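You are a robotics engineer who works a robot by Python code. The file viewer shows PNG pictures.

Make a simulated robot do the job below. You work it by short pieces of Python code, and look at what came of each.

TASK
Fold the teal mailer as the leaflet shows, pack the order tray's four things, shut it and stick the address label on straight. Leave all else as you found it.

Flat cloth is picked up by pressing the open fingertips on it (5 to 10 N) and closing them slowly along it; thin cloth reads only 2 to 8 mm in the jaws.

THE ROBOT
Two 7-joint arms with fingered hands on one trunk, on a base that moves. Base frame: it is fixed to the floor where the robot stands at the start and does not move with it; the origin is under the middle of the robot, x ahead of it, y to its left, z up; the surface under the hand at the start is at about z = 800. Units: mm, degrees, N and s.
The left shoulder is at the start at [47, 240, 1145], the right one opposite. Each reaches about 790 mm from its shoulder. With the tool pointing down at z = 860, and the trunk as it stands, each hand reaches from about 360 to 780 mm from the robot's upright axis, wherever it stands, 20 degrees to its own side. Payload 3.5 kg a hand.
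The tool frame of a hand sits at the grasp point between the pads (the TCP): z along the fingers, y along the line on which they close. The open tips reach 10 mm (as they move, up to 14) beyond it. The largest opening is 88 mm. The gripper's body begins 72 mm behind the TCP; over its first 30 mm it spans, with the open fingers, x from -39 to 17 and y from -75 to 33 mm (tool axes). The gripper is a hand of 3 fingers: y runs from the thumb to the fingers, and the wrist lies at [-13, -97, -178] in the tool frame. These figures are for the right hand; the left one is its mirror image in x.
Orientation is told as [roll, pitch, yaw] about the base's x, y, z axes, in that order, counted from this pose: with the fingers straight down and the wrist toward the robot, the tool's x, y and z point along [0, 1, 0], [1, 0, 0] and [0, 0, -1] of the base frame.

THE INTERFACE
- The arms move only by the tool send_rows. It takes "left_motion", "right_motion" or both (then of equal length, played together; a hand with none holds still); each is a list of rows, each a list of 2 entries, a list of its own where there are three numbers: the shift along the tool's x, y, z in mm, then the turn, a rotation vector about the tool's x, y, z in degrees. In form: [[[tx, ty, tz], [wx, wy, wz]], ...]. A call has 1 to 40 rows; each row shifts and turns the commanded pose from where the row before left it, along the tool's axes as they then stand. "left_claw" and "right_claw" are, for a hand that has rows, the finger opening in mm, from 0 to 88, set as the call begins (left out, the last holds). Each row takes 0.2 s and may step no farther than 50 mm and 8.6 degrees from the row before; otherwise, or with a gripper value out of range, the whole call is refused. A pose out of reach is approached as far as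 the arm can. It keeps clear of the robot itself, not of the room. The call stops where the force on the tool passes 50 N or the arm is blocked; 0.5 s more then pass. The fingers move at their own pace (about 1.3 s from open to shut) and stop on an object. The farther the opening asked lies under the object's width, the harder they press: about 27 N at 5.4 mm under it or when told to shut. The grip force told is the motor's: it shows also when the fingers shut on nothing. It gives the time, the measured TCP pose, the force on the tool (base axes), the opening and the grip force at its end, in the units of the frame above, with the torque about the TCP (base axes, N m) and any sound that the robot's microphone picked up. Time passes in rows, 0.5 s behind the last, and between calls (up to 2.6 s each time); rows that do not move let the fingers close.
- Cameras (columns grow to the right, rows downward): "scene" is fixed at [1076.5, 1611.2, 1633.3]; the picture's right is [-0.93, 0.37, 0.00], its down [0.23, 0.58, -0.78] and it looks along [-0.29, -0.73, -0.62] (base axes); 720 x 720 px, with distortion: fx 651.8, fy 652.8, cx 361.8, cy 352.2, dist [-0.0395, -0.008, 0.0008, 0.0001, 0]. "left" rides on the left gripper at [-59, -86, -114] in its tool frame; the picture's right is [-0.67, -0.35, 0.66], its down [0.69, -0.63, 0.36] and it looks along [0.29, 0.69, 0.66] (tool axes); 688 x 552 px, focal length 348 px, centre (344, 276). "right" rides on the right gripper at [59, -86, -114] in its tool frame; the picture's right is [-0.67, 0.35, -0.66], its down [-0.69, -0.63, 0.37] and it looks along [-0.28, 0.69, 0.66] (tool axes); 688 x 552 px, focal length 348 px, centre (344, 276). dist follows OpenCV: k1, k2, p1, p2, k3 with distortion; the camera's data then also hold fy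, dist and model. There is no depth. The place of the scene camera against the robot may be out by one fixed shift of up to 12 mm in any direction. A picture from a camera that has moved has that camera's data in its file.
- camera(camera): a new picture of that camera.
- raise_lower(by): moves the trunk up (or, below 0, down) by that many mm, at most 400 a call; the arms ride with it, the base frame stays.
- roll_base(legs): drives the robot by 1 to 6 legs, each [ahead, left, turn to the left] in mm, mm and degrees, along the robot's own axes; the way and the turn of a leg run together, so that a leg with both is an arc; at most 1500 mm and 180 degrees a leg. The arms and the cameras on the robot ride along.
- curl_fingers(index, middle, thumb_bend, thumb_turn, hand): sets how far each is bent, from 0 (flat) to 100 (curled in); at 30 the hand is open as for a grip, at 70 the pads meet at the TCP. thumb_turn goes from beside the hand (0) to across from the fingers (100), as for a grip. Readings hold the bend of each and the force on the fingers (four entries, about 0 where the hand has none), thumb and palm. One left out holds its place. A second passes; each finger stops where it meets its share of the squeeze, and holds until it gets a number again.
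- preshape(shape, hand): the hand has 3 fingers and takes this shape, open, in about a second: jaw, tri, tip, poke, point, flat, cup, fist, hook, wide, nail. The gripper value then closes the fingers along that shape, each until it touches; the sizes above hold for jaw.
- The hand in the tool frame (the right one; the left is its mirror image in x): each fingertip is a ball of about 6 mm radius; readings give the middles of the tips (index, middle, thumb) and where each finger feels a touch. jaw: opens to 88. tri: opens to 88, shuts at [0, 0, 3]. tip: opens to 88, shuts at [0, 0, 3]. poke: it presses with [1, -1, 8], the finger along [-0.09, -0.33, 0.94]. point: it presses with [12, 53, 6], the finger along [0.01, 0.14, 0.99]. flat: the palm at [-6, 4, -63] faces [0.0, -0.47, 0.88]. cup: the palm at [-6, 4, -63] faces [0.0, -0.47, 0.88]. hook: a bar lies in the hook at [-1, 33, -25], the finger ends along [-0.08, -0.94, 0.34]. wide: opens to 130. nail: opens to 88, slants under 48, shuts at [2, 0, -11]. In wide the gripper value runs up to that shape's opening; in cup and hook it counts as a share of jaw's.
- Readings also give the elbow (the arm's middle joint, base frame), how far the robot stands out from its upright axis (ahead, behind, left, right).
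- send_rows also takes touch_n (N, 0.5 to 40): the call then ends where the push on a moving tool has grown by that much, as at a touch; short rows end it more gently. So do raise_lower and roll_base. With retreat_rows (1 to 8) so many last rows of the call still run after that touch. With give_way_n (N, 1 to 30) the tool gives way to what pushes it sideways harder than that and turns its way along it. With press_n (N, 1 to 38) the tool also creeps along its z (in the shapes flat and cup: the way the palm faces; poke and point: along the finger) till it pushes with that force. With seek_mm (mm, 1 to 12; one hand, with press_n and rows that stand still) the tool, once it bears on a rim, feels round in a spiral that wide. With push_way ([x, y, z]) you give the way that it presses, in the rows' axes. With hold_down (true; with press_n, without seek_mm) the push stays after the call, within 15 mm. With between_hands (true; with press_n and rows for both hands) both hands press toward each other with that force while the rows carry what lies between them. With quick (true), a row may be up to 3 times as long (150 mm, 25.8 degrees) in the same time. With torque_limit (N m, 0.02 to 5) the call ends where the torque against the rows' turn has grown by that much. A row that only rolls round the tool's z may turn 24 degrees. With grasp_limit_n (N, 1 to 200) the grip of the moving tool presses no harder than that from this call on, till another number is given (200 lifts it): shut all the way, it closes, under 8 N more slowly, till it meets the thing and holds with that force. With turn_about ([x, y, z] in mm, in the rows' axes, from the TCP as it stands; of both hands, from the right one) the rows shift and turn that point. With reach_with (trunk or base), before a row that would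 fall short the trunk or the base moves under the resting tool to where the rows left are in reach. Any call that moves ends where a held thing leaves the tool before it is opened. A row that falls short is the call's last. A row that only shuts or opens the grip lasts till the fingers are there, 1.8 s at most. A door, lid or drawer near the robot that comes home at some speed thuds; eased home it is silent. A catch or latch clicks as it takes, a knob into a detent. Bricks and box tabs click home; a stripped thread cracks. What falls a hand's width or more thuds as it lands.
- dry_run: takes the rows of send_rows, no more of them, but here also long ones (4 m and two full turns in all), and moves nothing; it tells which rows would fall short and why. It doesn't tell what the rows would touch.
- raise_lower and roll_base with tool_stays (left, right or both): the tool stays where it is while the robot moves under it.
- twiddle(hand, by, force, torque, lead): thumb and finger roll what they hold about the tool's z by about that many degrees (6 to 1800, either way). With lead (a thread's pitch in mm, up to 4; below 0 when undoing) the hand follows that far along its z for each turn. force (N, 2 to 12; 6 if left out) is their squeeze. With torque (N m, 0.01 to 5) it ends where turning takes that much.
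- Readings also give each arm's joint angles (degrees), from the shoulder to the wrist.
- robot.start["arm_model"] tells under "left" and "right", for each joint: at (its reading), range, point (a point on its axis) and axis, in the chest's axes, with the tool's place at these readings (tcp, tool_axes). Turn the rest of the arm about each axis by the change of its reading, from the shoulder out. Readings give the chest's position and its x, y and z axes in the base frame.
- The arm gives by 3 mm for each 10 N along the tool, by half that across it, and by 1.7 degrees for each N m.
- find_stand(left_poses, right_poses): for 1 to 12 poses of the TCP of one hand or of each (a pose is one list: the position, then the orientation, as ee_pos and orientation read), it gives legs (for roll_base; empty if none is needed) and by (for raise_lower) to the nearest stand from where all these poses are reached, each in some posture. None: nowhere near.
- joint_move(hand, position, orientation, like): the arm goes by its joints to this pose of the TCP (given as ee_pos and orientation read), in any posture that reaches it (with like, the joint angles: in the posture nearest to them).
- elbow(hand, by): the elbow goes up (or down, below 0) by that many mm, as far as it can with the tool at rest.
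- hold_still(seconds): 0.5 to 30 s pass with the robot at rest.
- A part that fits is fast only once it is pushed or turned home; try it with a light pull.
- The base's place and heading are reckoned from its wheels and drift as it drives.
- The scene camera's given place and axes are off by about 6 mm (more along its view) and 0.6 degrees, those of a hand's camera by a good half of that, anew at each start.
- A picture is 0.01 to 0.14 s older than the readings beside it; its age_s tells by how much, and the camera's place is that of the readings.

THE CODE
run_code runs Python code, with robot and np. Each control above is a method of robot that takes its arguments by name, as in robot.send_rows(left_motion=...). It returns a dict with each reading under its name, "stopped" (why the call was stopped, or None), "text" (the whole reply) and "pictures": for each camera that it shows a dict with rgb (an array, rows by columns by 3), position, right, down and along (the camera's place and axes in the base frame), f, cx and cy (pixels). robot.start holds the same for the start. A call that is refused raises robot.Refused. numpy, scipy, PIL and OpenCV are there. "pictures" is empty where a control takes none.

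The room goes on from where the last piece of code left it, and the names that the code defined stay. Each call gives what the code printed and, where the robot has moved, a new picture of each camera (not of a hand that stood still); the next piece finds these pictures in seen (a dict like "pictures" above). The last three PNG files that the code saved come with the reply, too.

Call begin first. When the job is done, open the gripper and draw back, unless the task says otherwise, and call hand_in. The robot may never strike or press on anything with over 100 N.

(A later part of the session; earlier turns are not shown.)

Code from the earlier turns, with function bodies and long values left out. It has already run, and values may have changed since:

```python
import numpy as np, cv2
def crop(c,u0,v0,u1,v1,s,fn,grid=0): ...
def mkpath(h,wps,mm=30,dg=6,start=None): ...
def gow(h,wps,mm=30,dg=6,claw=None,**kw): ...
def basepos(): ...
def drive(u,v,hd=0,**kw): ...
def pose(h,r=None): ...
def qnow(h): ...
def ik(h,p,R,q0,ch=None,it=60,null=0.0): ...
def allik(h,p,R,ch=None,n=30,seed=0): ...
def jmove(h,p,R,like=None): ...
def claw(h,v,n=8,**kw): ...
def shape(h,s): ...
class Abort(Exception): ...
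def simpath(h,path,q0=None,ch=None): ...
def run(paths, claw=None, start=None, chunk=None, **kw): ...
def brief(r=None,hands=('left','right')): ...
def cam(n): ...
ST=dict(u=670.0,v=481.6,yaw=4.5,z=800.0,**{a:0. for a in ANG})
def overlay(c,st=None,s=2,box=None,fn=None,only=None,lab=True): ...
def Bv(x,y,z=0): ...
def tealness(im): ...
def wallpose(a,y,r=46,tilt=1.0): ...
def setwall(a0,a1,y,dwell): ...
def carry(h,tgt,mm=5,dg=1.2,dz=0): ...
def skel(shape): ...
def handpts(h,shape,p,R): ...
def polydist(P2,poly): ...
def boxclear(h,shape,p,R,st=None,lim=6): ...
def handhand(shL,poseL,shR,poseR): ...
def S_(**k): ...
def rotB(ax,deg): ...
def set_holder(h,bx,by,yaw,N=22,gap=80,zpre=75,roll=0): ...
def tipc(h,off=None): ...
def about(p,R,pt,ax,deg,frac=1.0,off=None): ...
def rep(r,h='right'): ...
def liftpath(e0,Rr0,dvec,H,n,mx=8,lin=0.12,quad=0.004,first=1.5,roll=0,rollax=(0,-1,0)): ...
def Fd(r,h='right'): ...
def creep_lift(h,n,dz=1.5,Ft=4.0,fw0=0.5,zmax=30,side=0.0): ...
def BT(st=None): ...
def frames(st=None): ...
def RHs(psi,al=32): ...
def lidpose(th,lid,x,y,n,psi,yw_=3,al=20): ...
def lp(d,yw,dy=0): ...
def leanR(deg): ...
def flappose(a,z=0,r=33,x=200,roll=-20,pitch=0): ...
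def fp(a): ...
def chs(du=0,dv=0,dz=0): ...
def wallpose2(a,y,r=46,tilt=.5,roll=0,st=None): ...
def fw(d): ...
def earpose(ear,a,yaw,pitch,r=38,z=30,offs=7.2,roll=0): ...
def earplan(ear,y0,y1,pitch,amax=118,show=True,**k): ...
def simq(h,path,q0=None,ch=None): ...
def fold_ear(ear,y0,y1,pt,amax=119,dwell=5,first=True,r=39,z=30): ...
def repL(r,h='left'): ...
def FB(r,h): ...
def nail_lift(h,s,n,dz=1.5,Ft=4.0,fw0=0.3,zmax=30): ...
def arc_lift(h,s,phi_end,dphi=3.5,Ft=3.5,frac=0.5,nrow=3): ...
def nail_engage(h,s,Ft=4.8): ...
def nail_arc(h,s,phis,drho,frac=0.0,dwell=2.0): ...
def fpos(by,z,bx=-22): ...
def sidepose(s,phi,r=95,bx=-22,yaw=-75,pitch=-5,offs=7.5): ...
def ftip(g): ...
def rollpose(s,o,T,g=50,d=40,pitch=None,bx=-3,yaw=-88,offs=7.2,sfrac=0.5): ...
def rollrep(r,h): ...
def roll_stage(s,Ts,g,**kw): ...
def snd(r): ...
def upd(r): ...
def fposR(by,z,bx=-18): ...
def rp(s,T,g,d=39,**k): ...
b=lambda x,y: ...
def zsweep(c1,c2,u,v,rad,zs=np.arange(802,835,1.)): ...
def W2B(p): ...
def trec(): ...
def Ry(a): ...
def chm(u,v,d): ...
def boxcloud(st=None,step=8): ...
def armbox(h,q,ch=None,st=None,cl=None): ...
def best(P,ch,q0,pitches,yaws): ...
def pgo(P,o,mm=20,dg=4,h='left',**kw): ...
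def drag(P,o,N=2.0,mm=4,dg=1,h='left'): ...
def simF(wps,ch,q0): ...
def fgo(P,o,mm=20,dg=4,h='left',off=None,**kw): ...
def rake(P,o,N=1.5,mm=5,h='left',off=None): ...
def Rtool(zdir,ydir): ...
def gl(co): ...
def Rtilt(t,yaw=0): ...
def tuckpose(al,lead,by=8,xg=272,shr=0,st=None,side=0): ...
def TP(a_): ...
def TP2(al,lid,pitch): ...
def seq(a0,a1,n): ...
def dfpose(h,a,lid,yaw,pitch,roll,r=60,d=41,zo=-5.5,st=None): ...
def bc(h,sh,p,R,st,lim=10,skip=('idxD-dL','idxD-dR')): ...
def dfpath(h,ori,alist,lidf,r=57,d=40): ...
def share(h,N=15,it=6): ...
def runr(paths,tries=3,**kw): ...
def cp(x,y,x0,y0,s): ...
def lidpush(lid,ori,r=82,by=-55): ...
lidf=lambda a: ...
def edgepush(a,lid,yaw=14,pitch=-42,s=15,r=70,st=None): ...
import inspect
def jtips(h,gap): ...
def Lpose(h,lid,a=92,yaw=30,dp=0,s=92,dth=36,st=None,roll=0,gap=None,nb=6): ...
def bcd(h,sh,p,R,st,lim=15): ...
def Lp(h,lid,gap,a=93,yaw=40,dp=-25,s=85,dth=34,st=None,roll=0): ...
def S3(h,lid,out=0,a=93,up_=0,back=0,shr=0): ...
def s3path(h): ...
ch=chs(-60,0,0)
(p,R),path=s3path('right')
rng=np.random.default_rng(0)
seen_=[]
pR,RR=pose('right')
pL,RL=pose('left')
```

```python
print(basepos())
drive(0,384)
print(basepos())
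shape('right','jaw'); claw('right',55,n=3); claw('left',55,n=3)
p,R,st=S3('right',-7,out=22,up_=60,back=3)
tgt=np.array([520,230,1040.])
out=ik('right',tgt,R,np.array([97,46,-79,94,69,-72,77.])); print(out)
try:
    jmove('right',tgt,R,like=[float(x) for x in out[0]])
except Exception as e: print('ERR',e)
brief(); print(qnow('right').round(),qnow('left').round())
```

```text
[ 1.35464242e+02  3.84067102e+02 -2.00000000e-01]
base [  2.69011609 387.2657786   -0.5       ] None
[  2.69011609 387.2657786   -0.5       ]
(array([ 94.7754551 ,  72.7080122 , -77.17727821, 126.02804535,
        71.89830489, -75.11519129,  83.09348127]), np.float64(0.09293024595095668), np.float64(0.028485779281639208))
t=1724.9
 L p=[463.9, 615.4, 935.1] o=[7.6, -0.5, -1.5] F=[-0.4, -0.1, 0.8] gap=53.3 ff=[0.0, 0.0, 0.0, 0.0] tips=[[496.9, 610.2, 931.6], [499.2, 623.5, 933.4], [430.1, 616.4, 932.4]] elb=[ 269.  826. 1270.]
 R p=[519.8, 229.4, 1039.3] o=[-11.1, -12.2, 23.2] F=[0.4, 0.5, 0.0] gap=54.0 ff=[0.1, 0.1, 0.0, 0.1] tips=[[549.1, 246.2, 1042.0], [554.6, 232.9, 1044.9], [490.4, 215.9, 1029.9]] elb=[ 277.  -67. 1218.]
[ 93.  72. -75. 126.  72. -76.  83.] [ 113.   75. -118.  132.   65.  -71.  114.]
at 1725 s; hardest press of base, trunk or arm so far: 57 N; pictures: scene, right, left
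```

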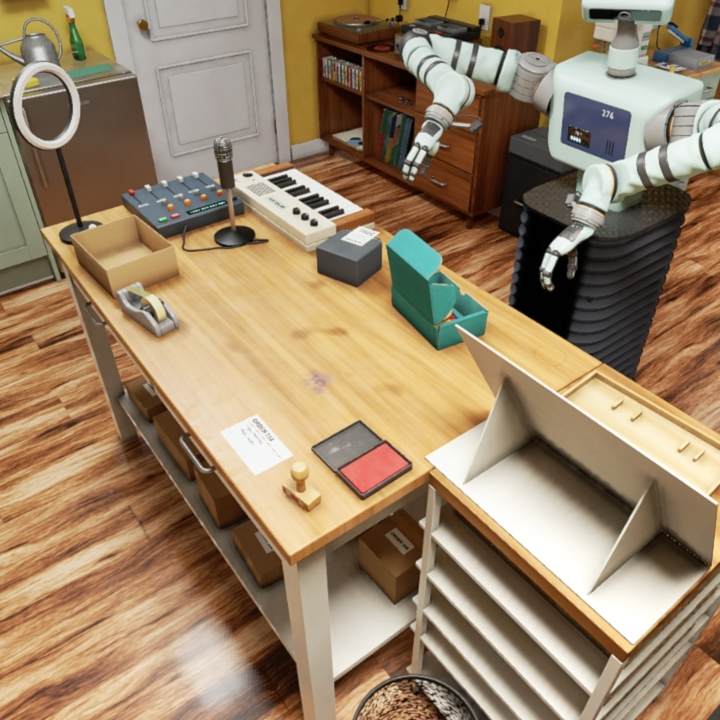

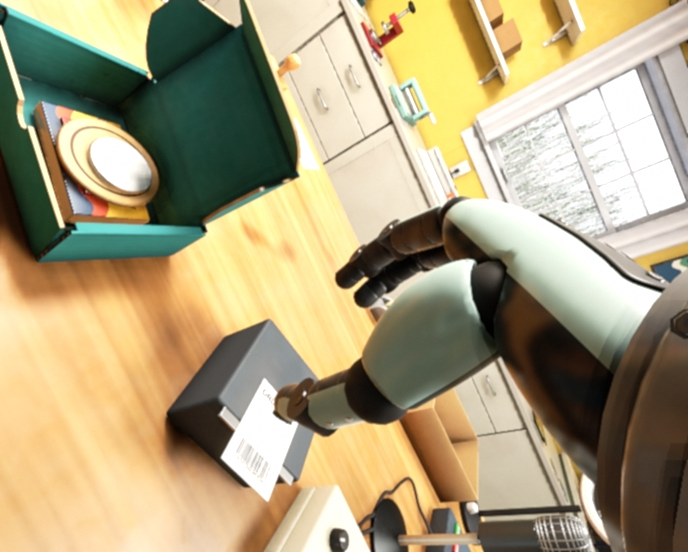

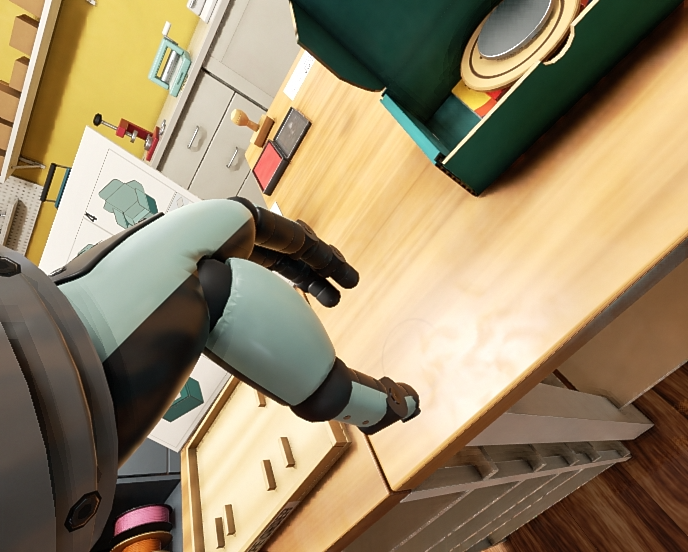

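```python
drive(70,395)
paths={}
for h in ['left','right']:
    p,R,st=S3(h,-7,out=60,up_=70,back=-20)
    p0,R0_=pose(h)
    mid=p+Bv(-60,(1 if h=='left' else -1)*30,0)
    paths[h]=mkpath(h,[(mid,R),(p,R)],mm=30)
    print(h,simpath(h,paths[h]),min(bc(h,'jaw55',a,b_,ST,60) for a,b_ in paths[h]))
    print(' arc',simpath(h,mkpath(h,[(mid,R),(p,R),S3(h,-7,out=25)[:2]]+[S3(h,l)[:2] for l in [-7,5,15,25,35,45,55]])))
```

```text
base [ 70.21577168 389.39787545   0.4       ] None
left {'clear': (210, 'palm', 'table'), 'err': 0.1, 'margin': 14, 'elbow_z': 1272, 'q': array([ 120.,   61., -119.,   94.,   85.,  -22.,   38.])} 52.0
 arc {'clear': (30, 'cam', 'table'), 'err': 0.1, 'margin': 14, 'elbow_z': 1038, 'q': array([ 59.,  53., -87., 112., -31., -79., 110.])}
right {'clear': (219, 'palm', 'printer'), 'err': 0.0, 'margin': 21, 'elbow_z': 1198, 'q': array([ 95.,  55., -77., 104.,  70., -74.,  77.])} 52.0
 arc {'clear': (31, 'cam', 'table'), 'err': 0.0, 'margin': 21, 'elbow_z': 1019, 'q': array([  69.,   28.,  -94.,  105.,    3., -120.,  118.])}
at 1727 s; hardest press of base, trunk or arm so far: 57 N; pictures: scene, right, left
```

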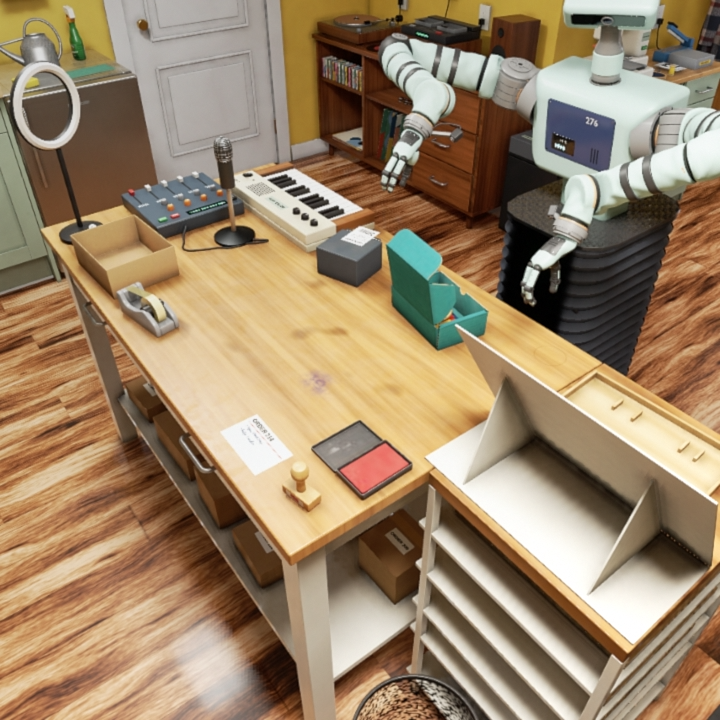

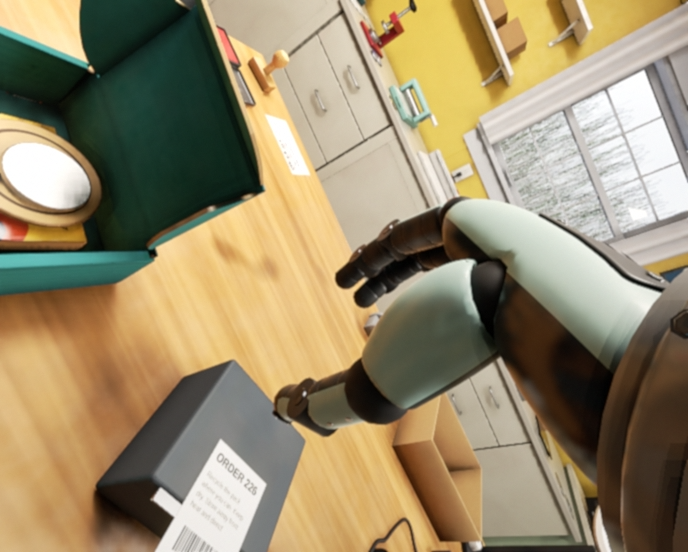

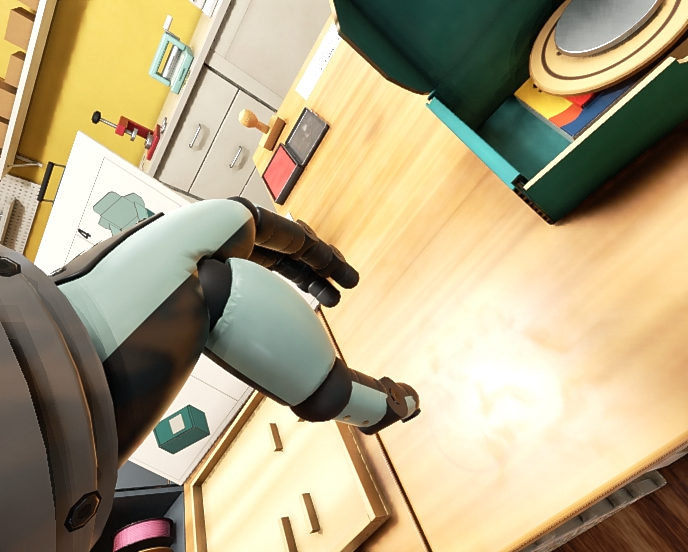

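```python
try:
    for h in ['left','right']:
        p,R,st=S3(h,-7,out=50,up_=40,back=-60)
        p=p+Bv(0,(1 if h=='left' else -1)*15,0)
        pth=mkpath(h,[(p,R)],mm=30)
        print(min(bc(h,'jaw55',a,b_,ST,60) for a,b_ in pth))
        run({h:pth})
except Abort as e: print('ABORT',e)
brief()
cL=cam('left'); cR=cam('right')
ST['dL']=70
overlay(cL,ST,fn='a.png'); overlay(cR,ST,fn='b.png')
```

```text
36.0
36.0
t=1731.5
 L p=[658.4, 568.1, 1005.2] o=[11.4, -12.1, -38.7] F=[-0.4, -0.3, 0.5] gap=53.3 ff=[0.0, 0.1, 0.0, 0.0] tips=[[681.7, 544.2, 1008.1], [691.0, 553.7, 1011.2], [633.1, 588.7, 995.8]] elb=[ 350.  812. 1286.]
 R p=[624.3, 300.6, 1005.2] o=[-11.0, -12.1, 23.2] F=[0.5, 0.5, -0.1] gap=54.0 ff=[0.0, 0.0, 0.0, 0.0] tips=[[653.6, 317.4, 1007.8], [659.2, 304.1, 1010.7], [594.9, 287.0, 995.8]] elb=[3.930e+02 1.000e+00 1.189e+03]
at 1732 s; hardest press of base, trunk or arm so far: 57 N; pictures: scene, right, left, a.png, b.png
```

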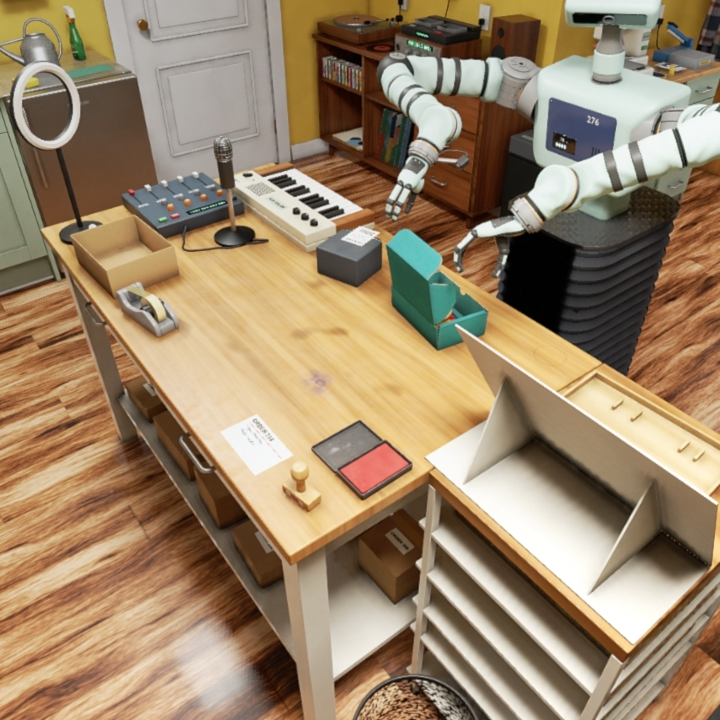

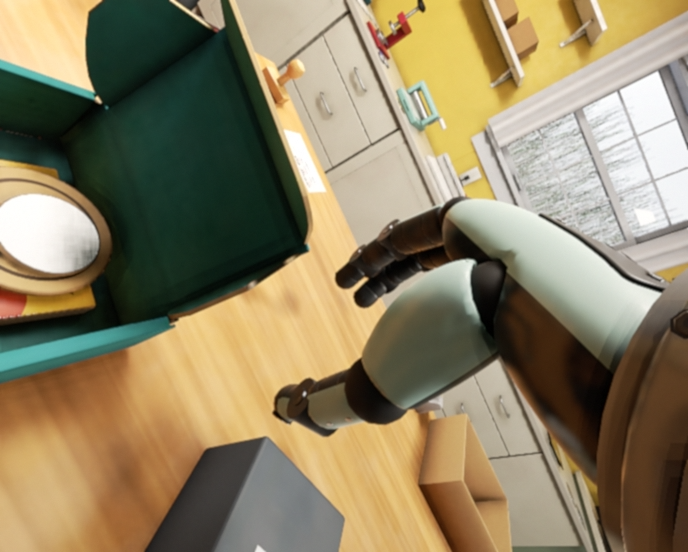

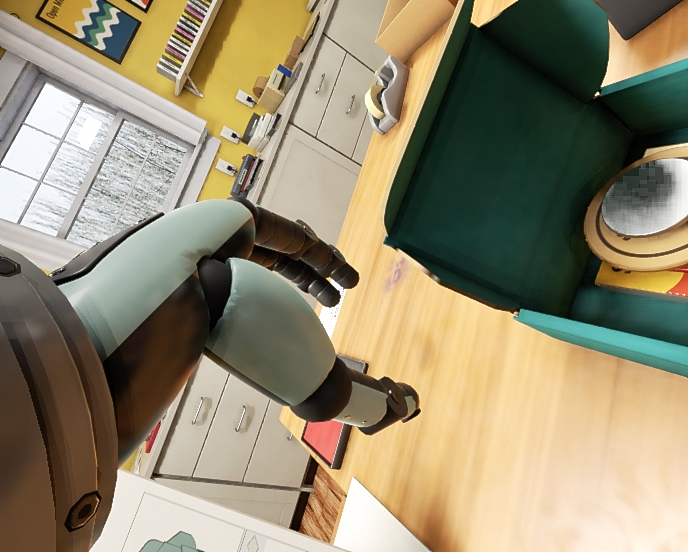

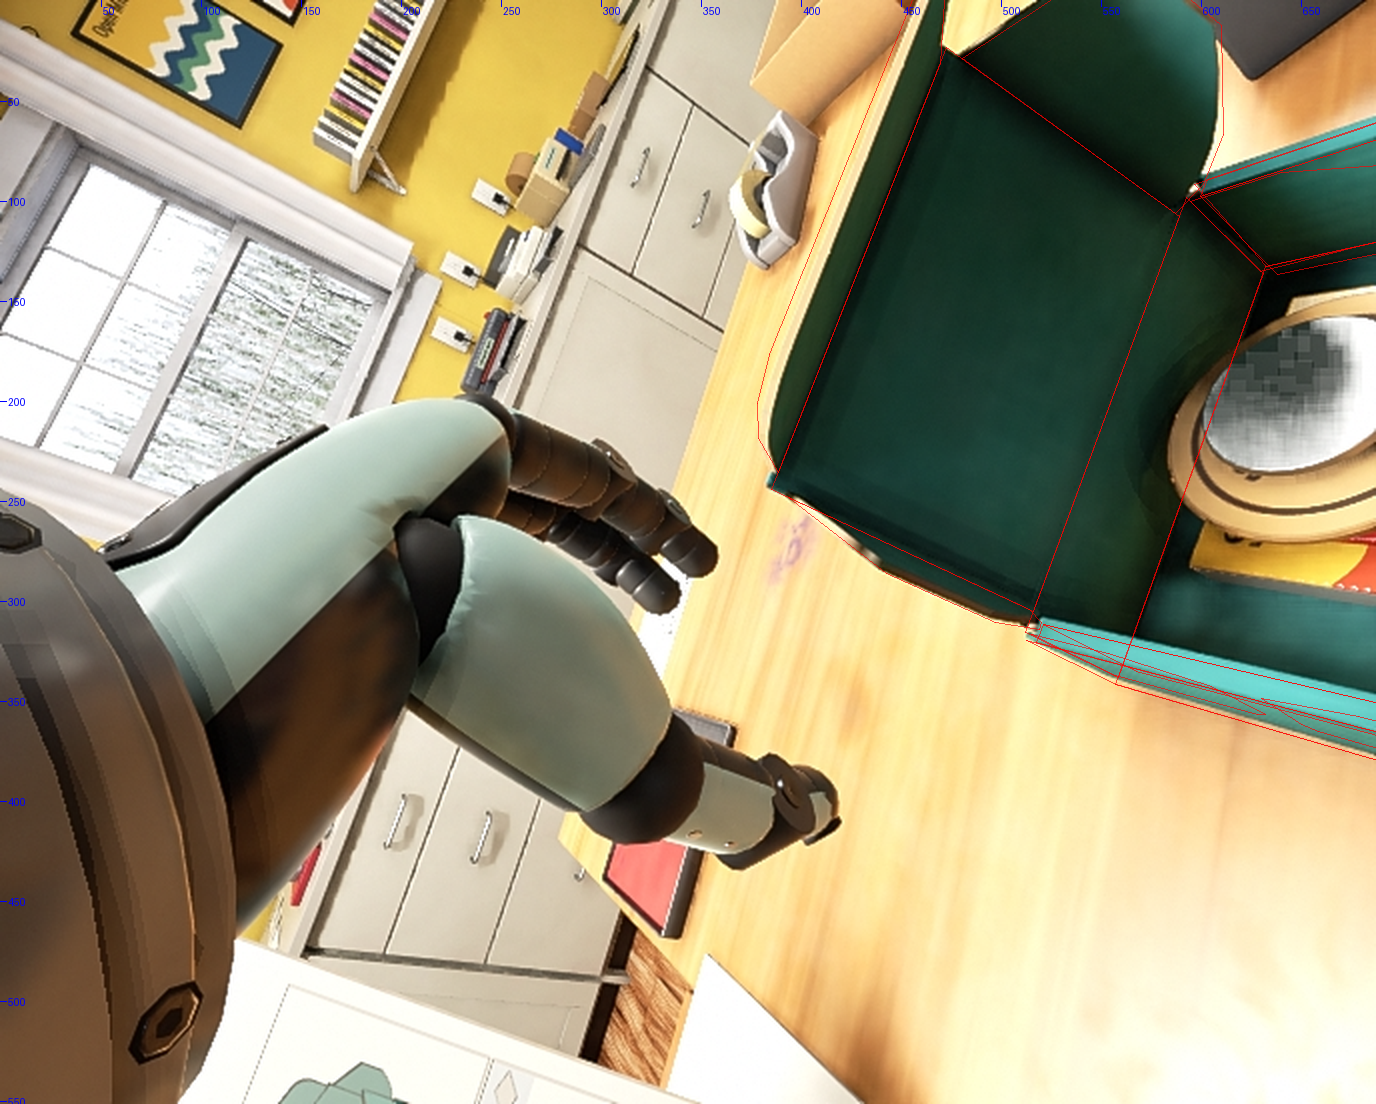

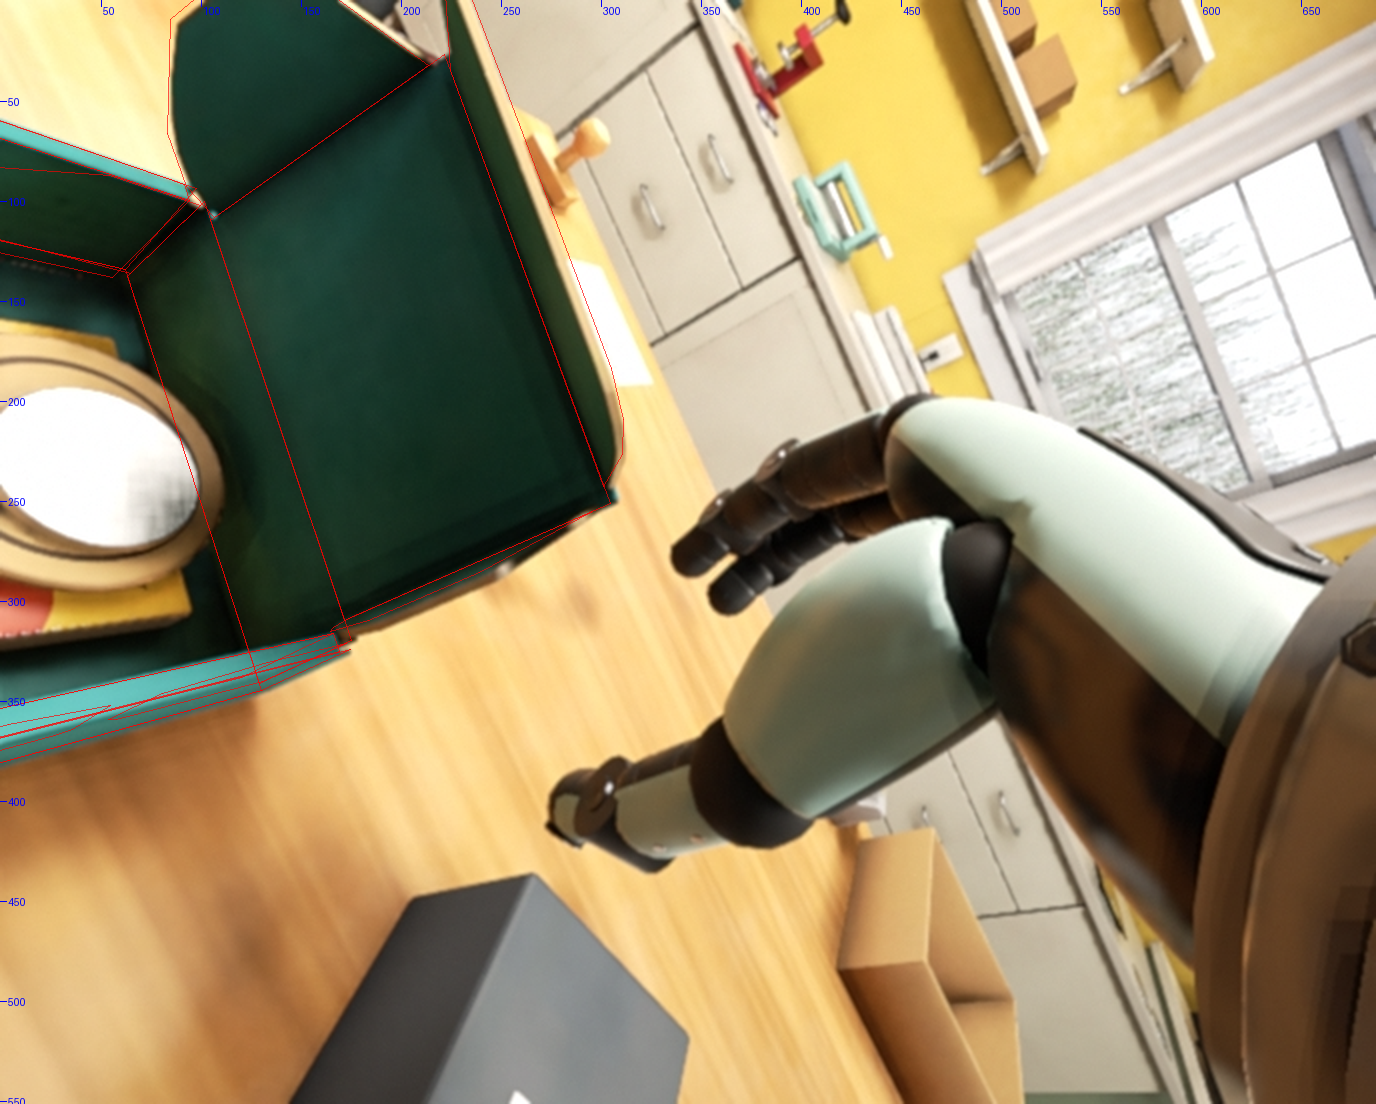

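```python
ST.update(tuck=58,dR=72,dL=70); cl=boxcloud(ST)
paths={}
for h in ['left','right']:
    wps=[S3(h,-7,out=50,up_=60,back=-20)[:2],S3(h,-7,out=34,up_=45,back=6)[:2],S3(h,-7,out=30,up_=0,back=6)[:2]]
    paths[h]=mkpath(h,wps,mm=12)
    print(len(paths[h]),[bc(h,'jaw55',a,b_,ST,30,skip=()) for a,b_ in paths[h]])
try:
    for h in ['left','right']: run({h:paths[h]})
except Abort as e: print('ABORT',e)
brief()
cL=cam('left'); cR=cam('right')
overlay(cL,ST,fn='a.png'); overlay(cR,ST,fn='b.png')
crop(cam('scene'),300,150,560,400,3,'c.png')
```

```text
12 [30, 30, 30, 30, 30, 30, 30, 30, 27.0, 21.0, 12.0, 6.0]
12 [30, 30, 30, 30, 30, 30, 30, 30, 28.0, 21.0, 12.0, 6.0]
t=1737.1
 L p=[714.6, 524.5, 956.2] o=[10.6, -12.1, -38.3] F=[-0.2, 0.3, -0.5] gap=53.3 ff=[0.1, 0.1, 0.1, 0.0] tips=[[738.1, 500.7, 959.2], [747.3, 510.3, 962.0], [689.1, 544.9, 946.8]] elb=[ 403.  754. 1248.]
 R p=[688.7, 328.8, 955.0] o=[-11.2, -12.1, 22.9] F=[0.0, 0.1, 0.5] gap=54.0 ff=[0.1, 0.0, 0.0, 0.1] tips=[[718.0, 345.4, 957.6], [723.6, 332.1, 960.5], [659.3, 315.4, 945.6]] elb=[ 420.   46. 1155.]
at 1737 s; hardest press of base, trunk or arm so far: 57 N; pictures: scene, right, left, a.png, b.png, c.png
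```

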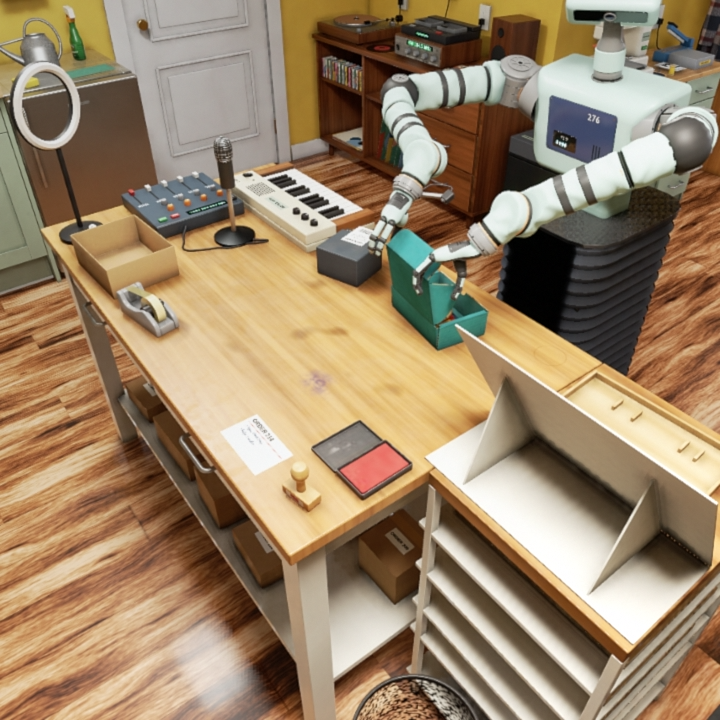

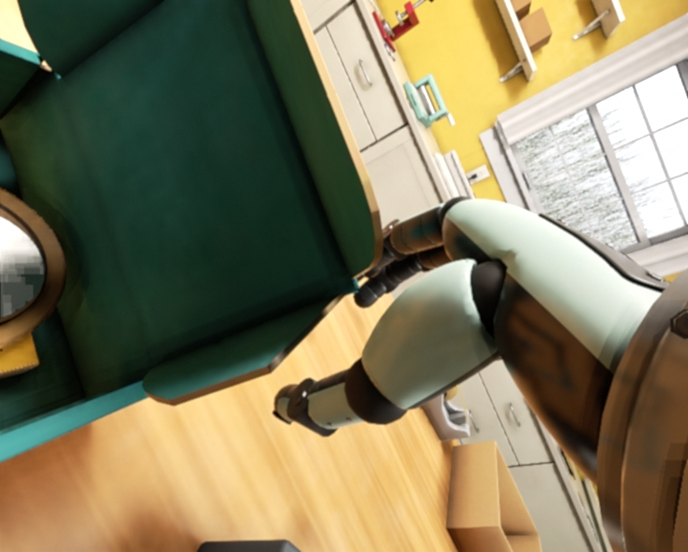

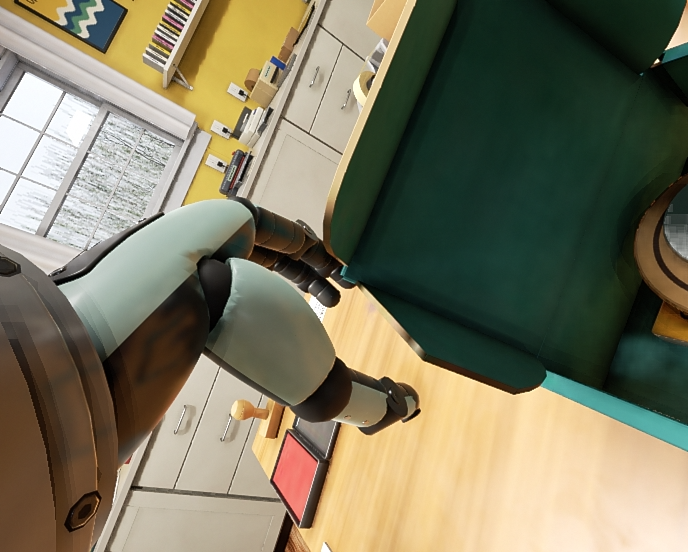

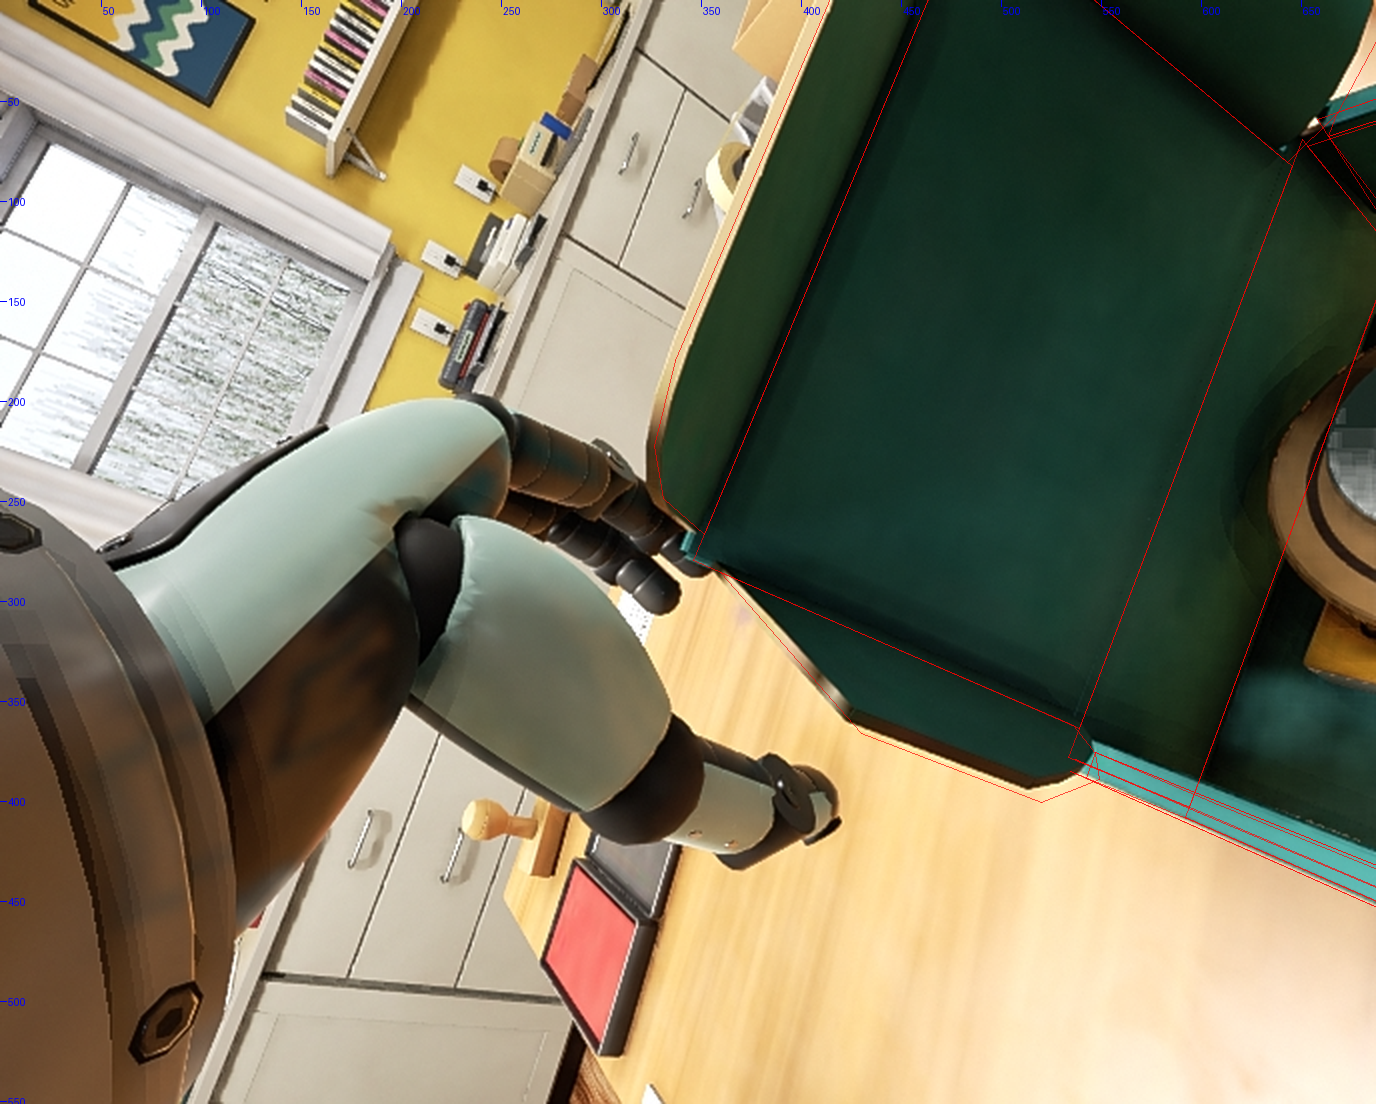

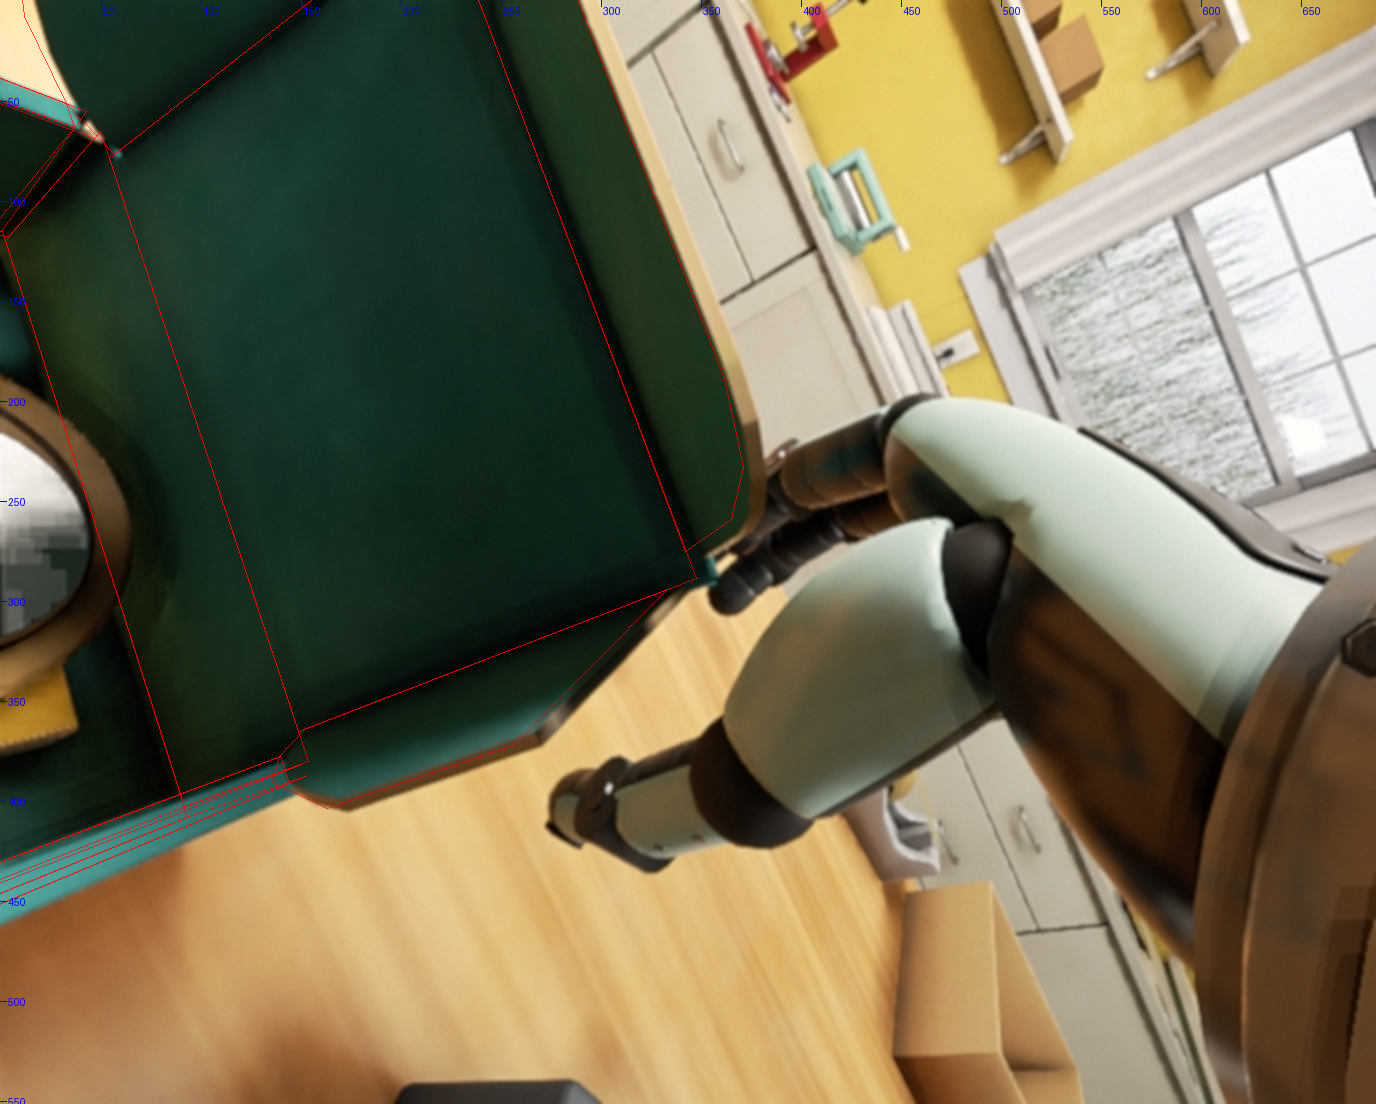

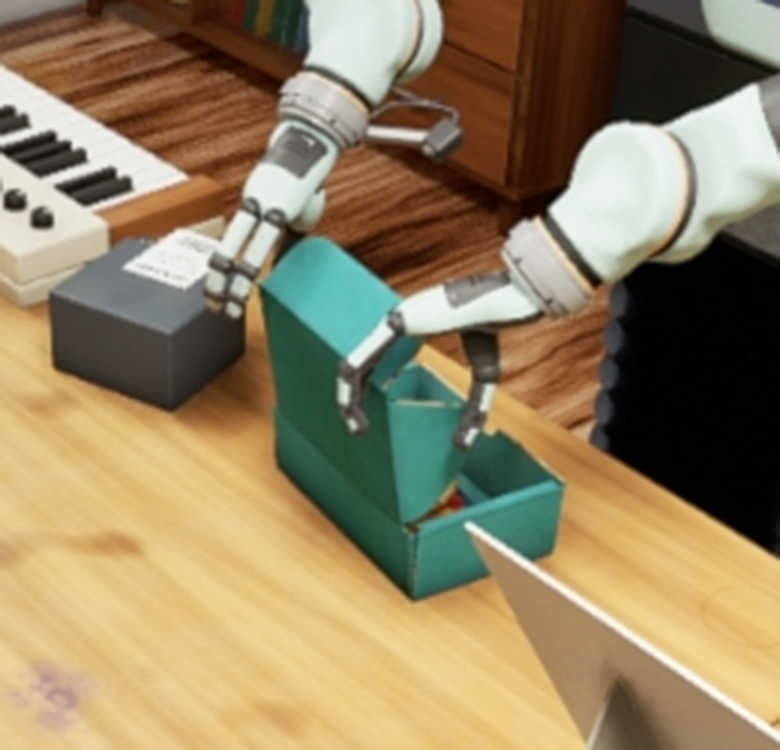

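```python
def both(fn,params,**kw):
    paths={h:[fn(h,*pr)[:2] for pr in params] for h in ['left','right']}
    return runr(paths,**kw)
try:
    both(lambda h,o,bk:S3(h,-7,out=o,back=bk),[(o,np.interp(o,[0,14,30],[3,4,6])) for o in [26,22,18,15,12,9,6,4,2,0]])
except Abort as e: print('ABORT',e)
brief()
cL=cam('left'); cR=cam('right')
st=S_(dL=94,dR=94)
overlay(cL,st,fn='a.png'); overlay(cR,st,fn='b.png')
crop(cam('scene'),300,150,560,400,3,'c.png')
```

```text
t=1739.5
 L p=[708.1, 496.7, 955.1] o=[11.2, -11.9, -38.8] F=[-0.2, -0.1, 0.3] gap=57.5 ff=[0.0, 0.0, 1.0, 0.1] tips=[[731.4, 472.7, 957.9], [740.8, 482.2, 960.9], [683.2, 518.8, 945.5]] elb=[ 410.  746. 1243.]
 R p=[688.0, 358.4, 954.1] o=[-11.3, -12.1, 23.0] F=[0.7, -1.1, -0.2] gap=54.2 ff=[0.0, 0.1, 1.3, 0.1] tips=[[717.3, 375.1, 956.7], [722.8, 361.7, 959.6], [658.5, 344.3, 945.4]] elb=[ 428.   71. 1152.]
 left_touch: [None, None, [-5.1, -32.2, -3.5]]
 right_touch: [None, None, [2.5, -31.1, 1.3]]
at 1739 s; hardest press of base, trunk or arm so far: 57 N; pictures: scene, right, left, a.png, b.png, c.png
```

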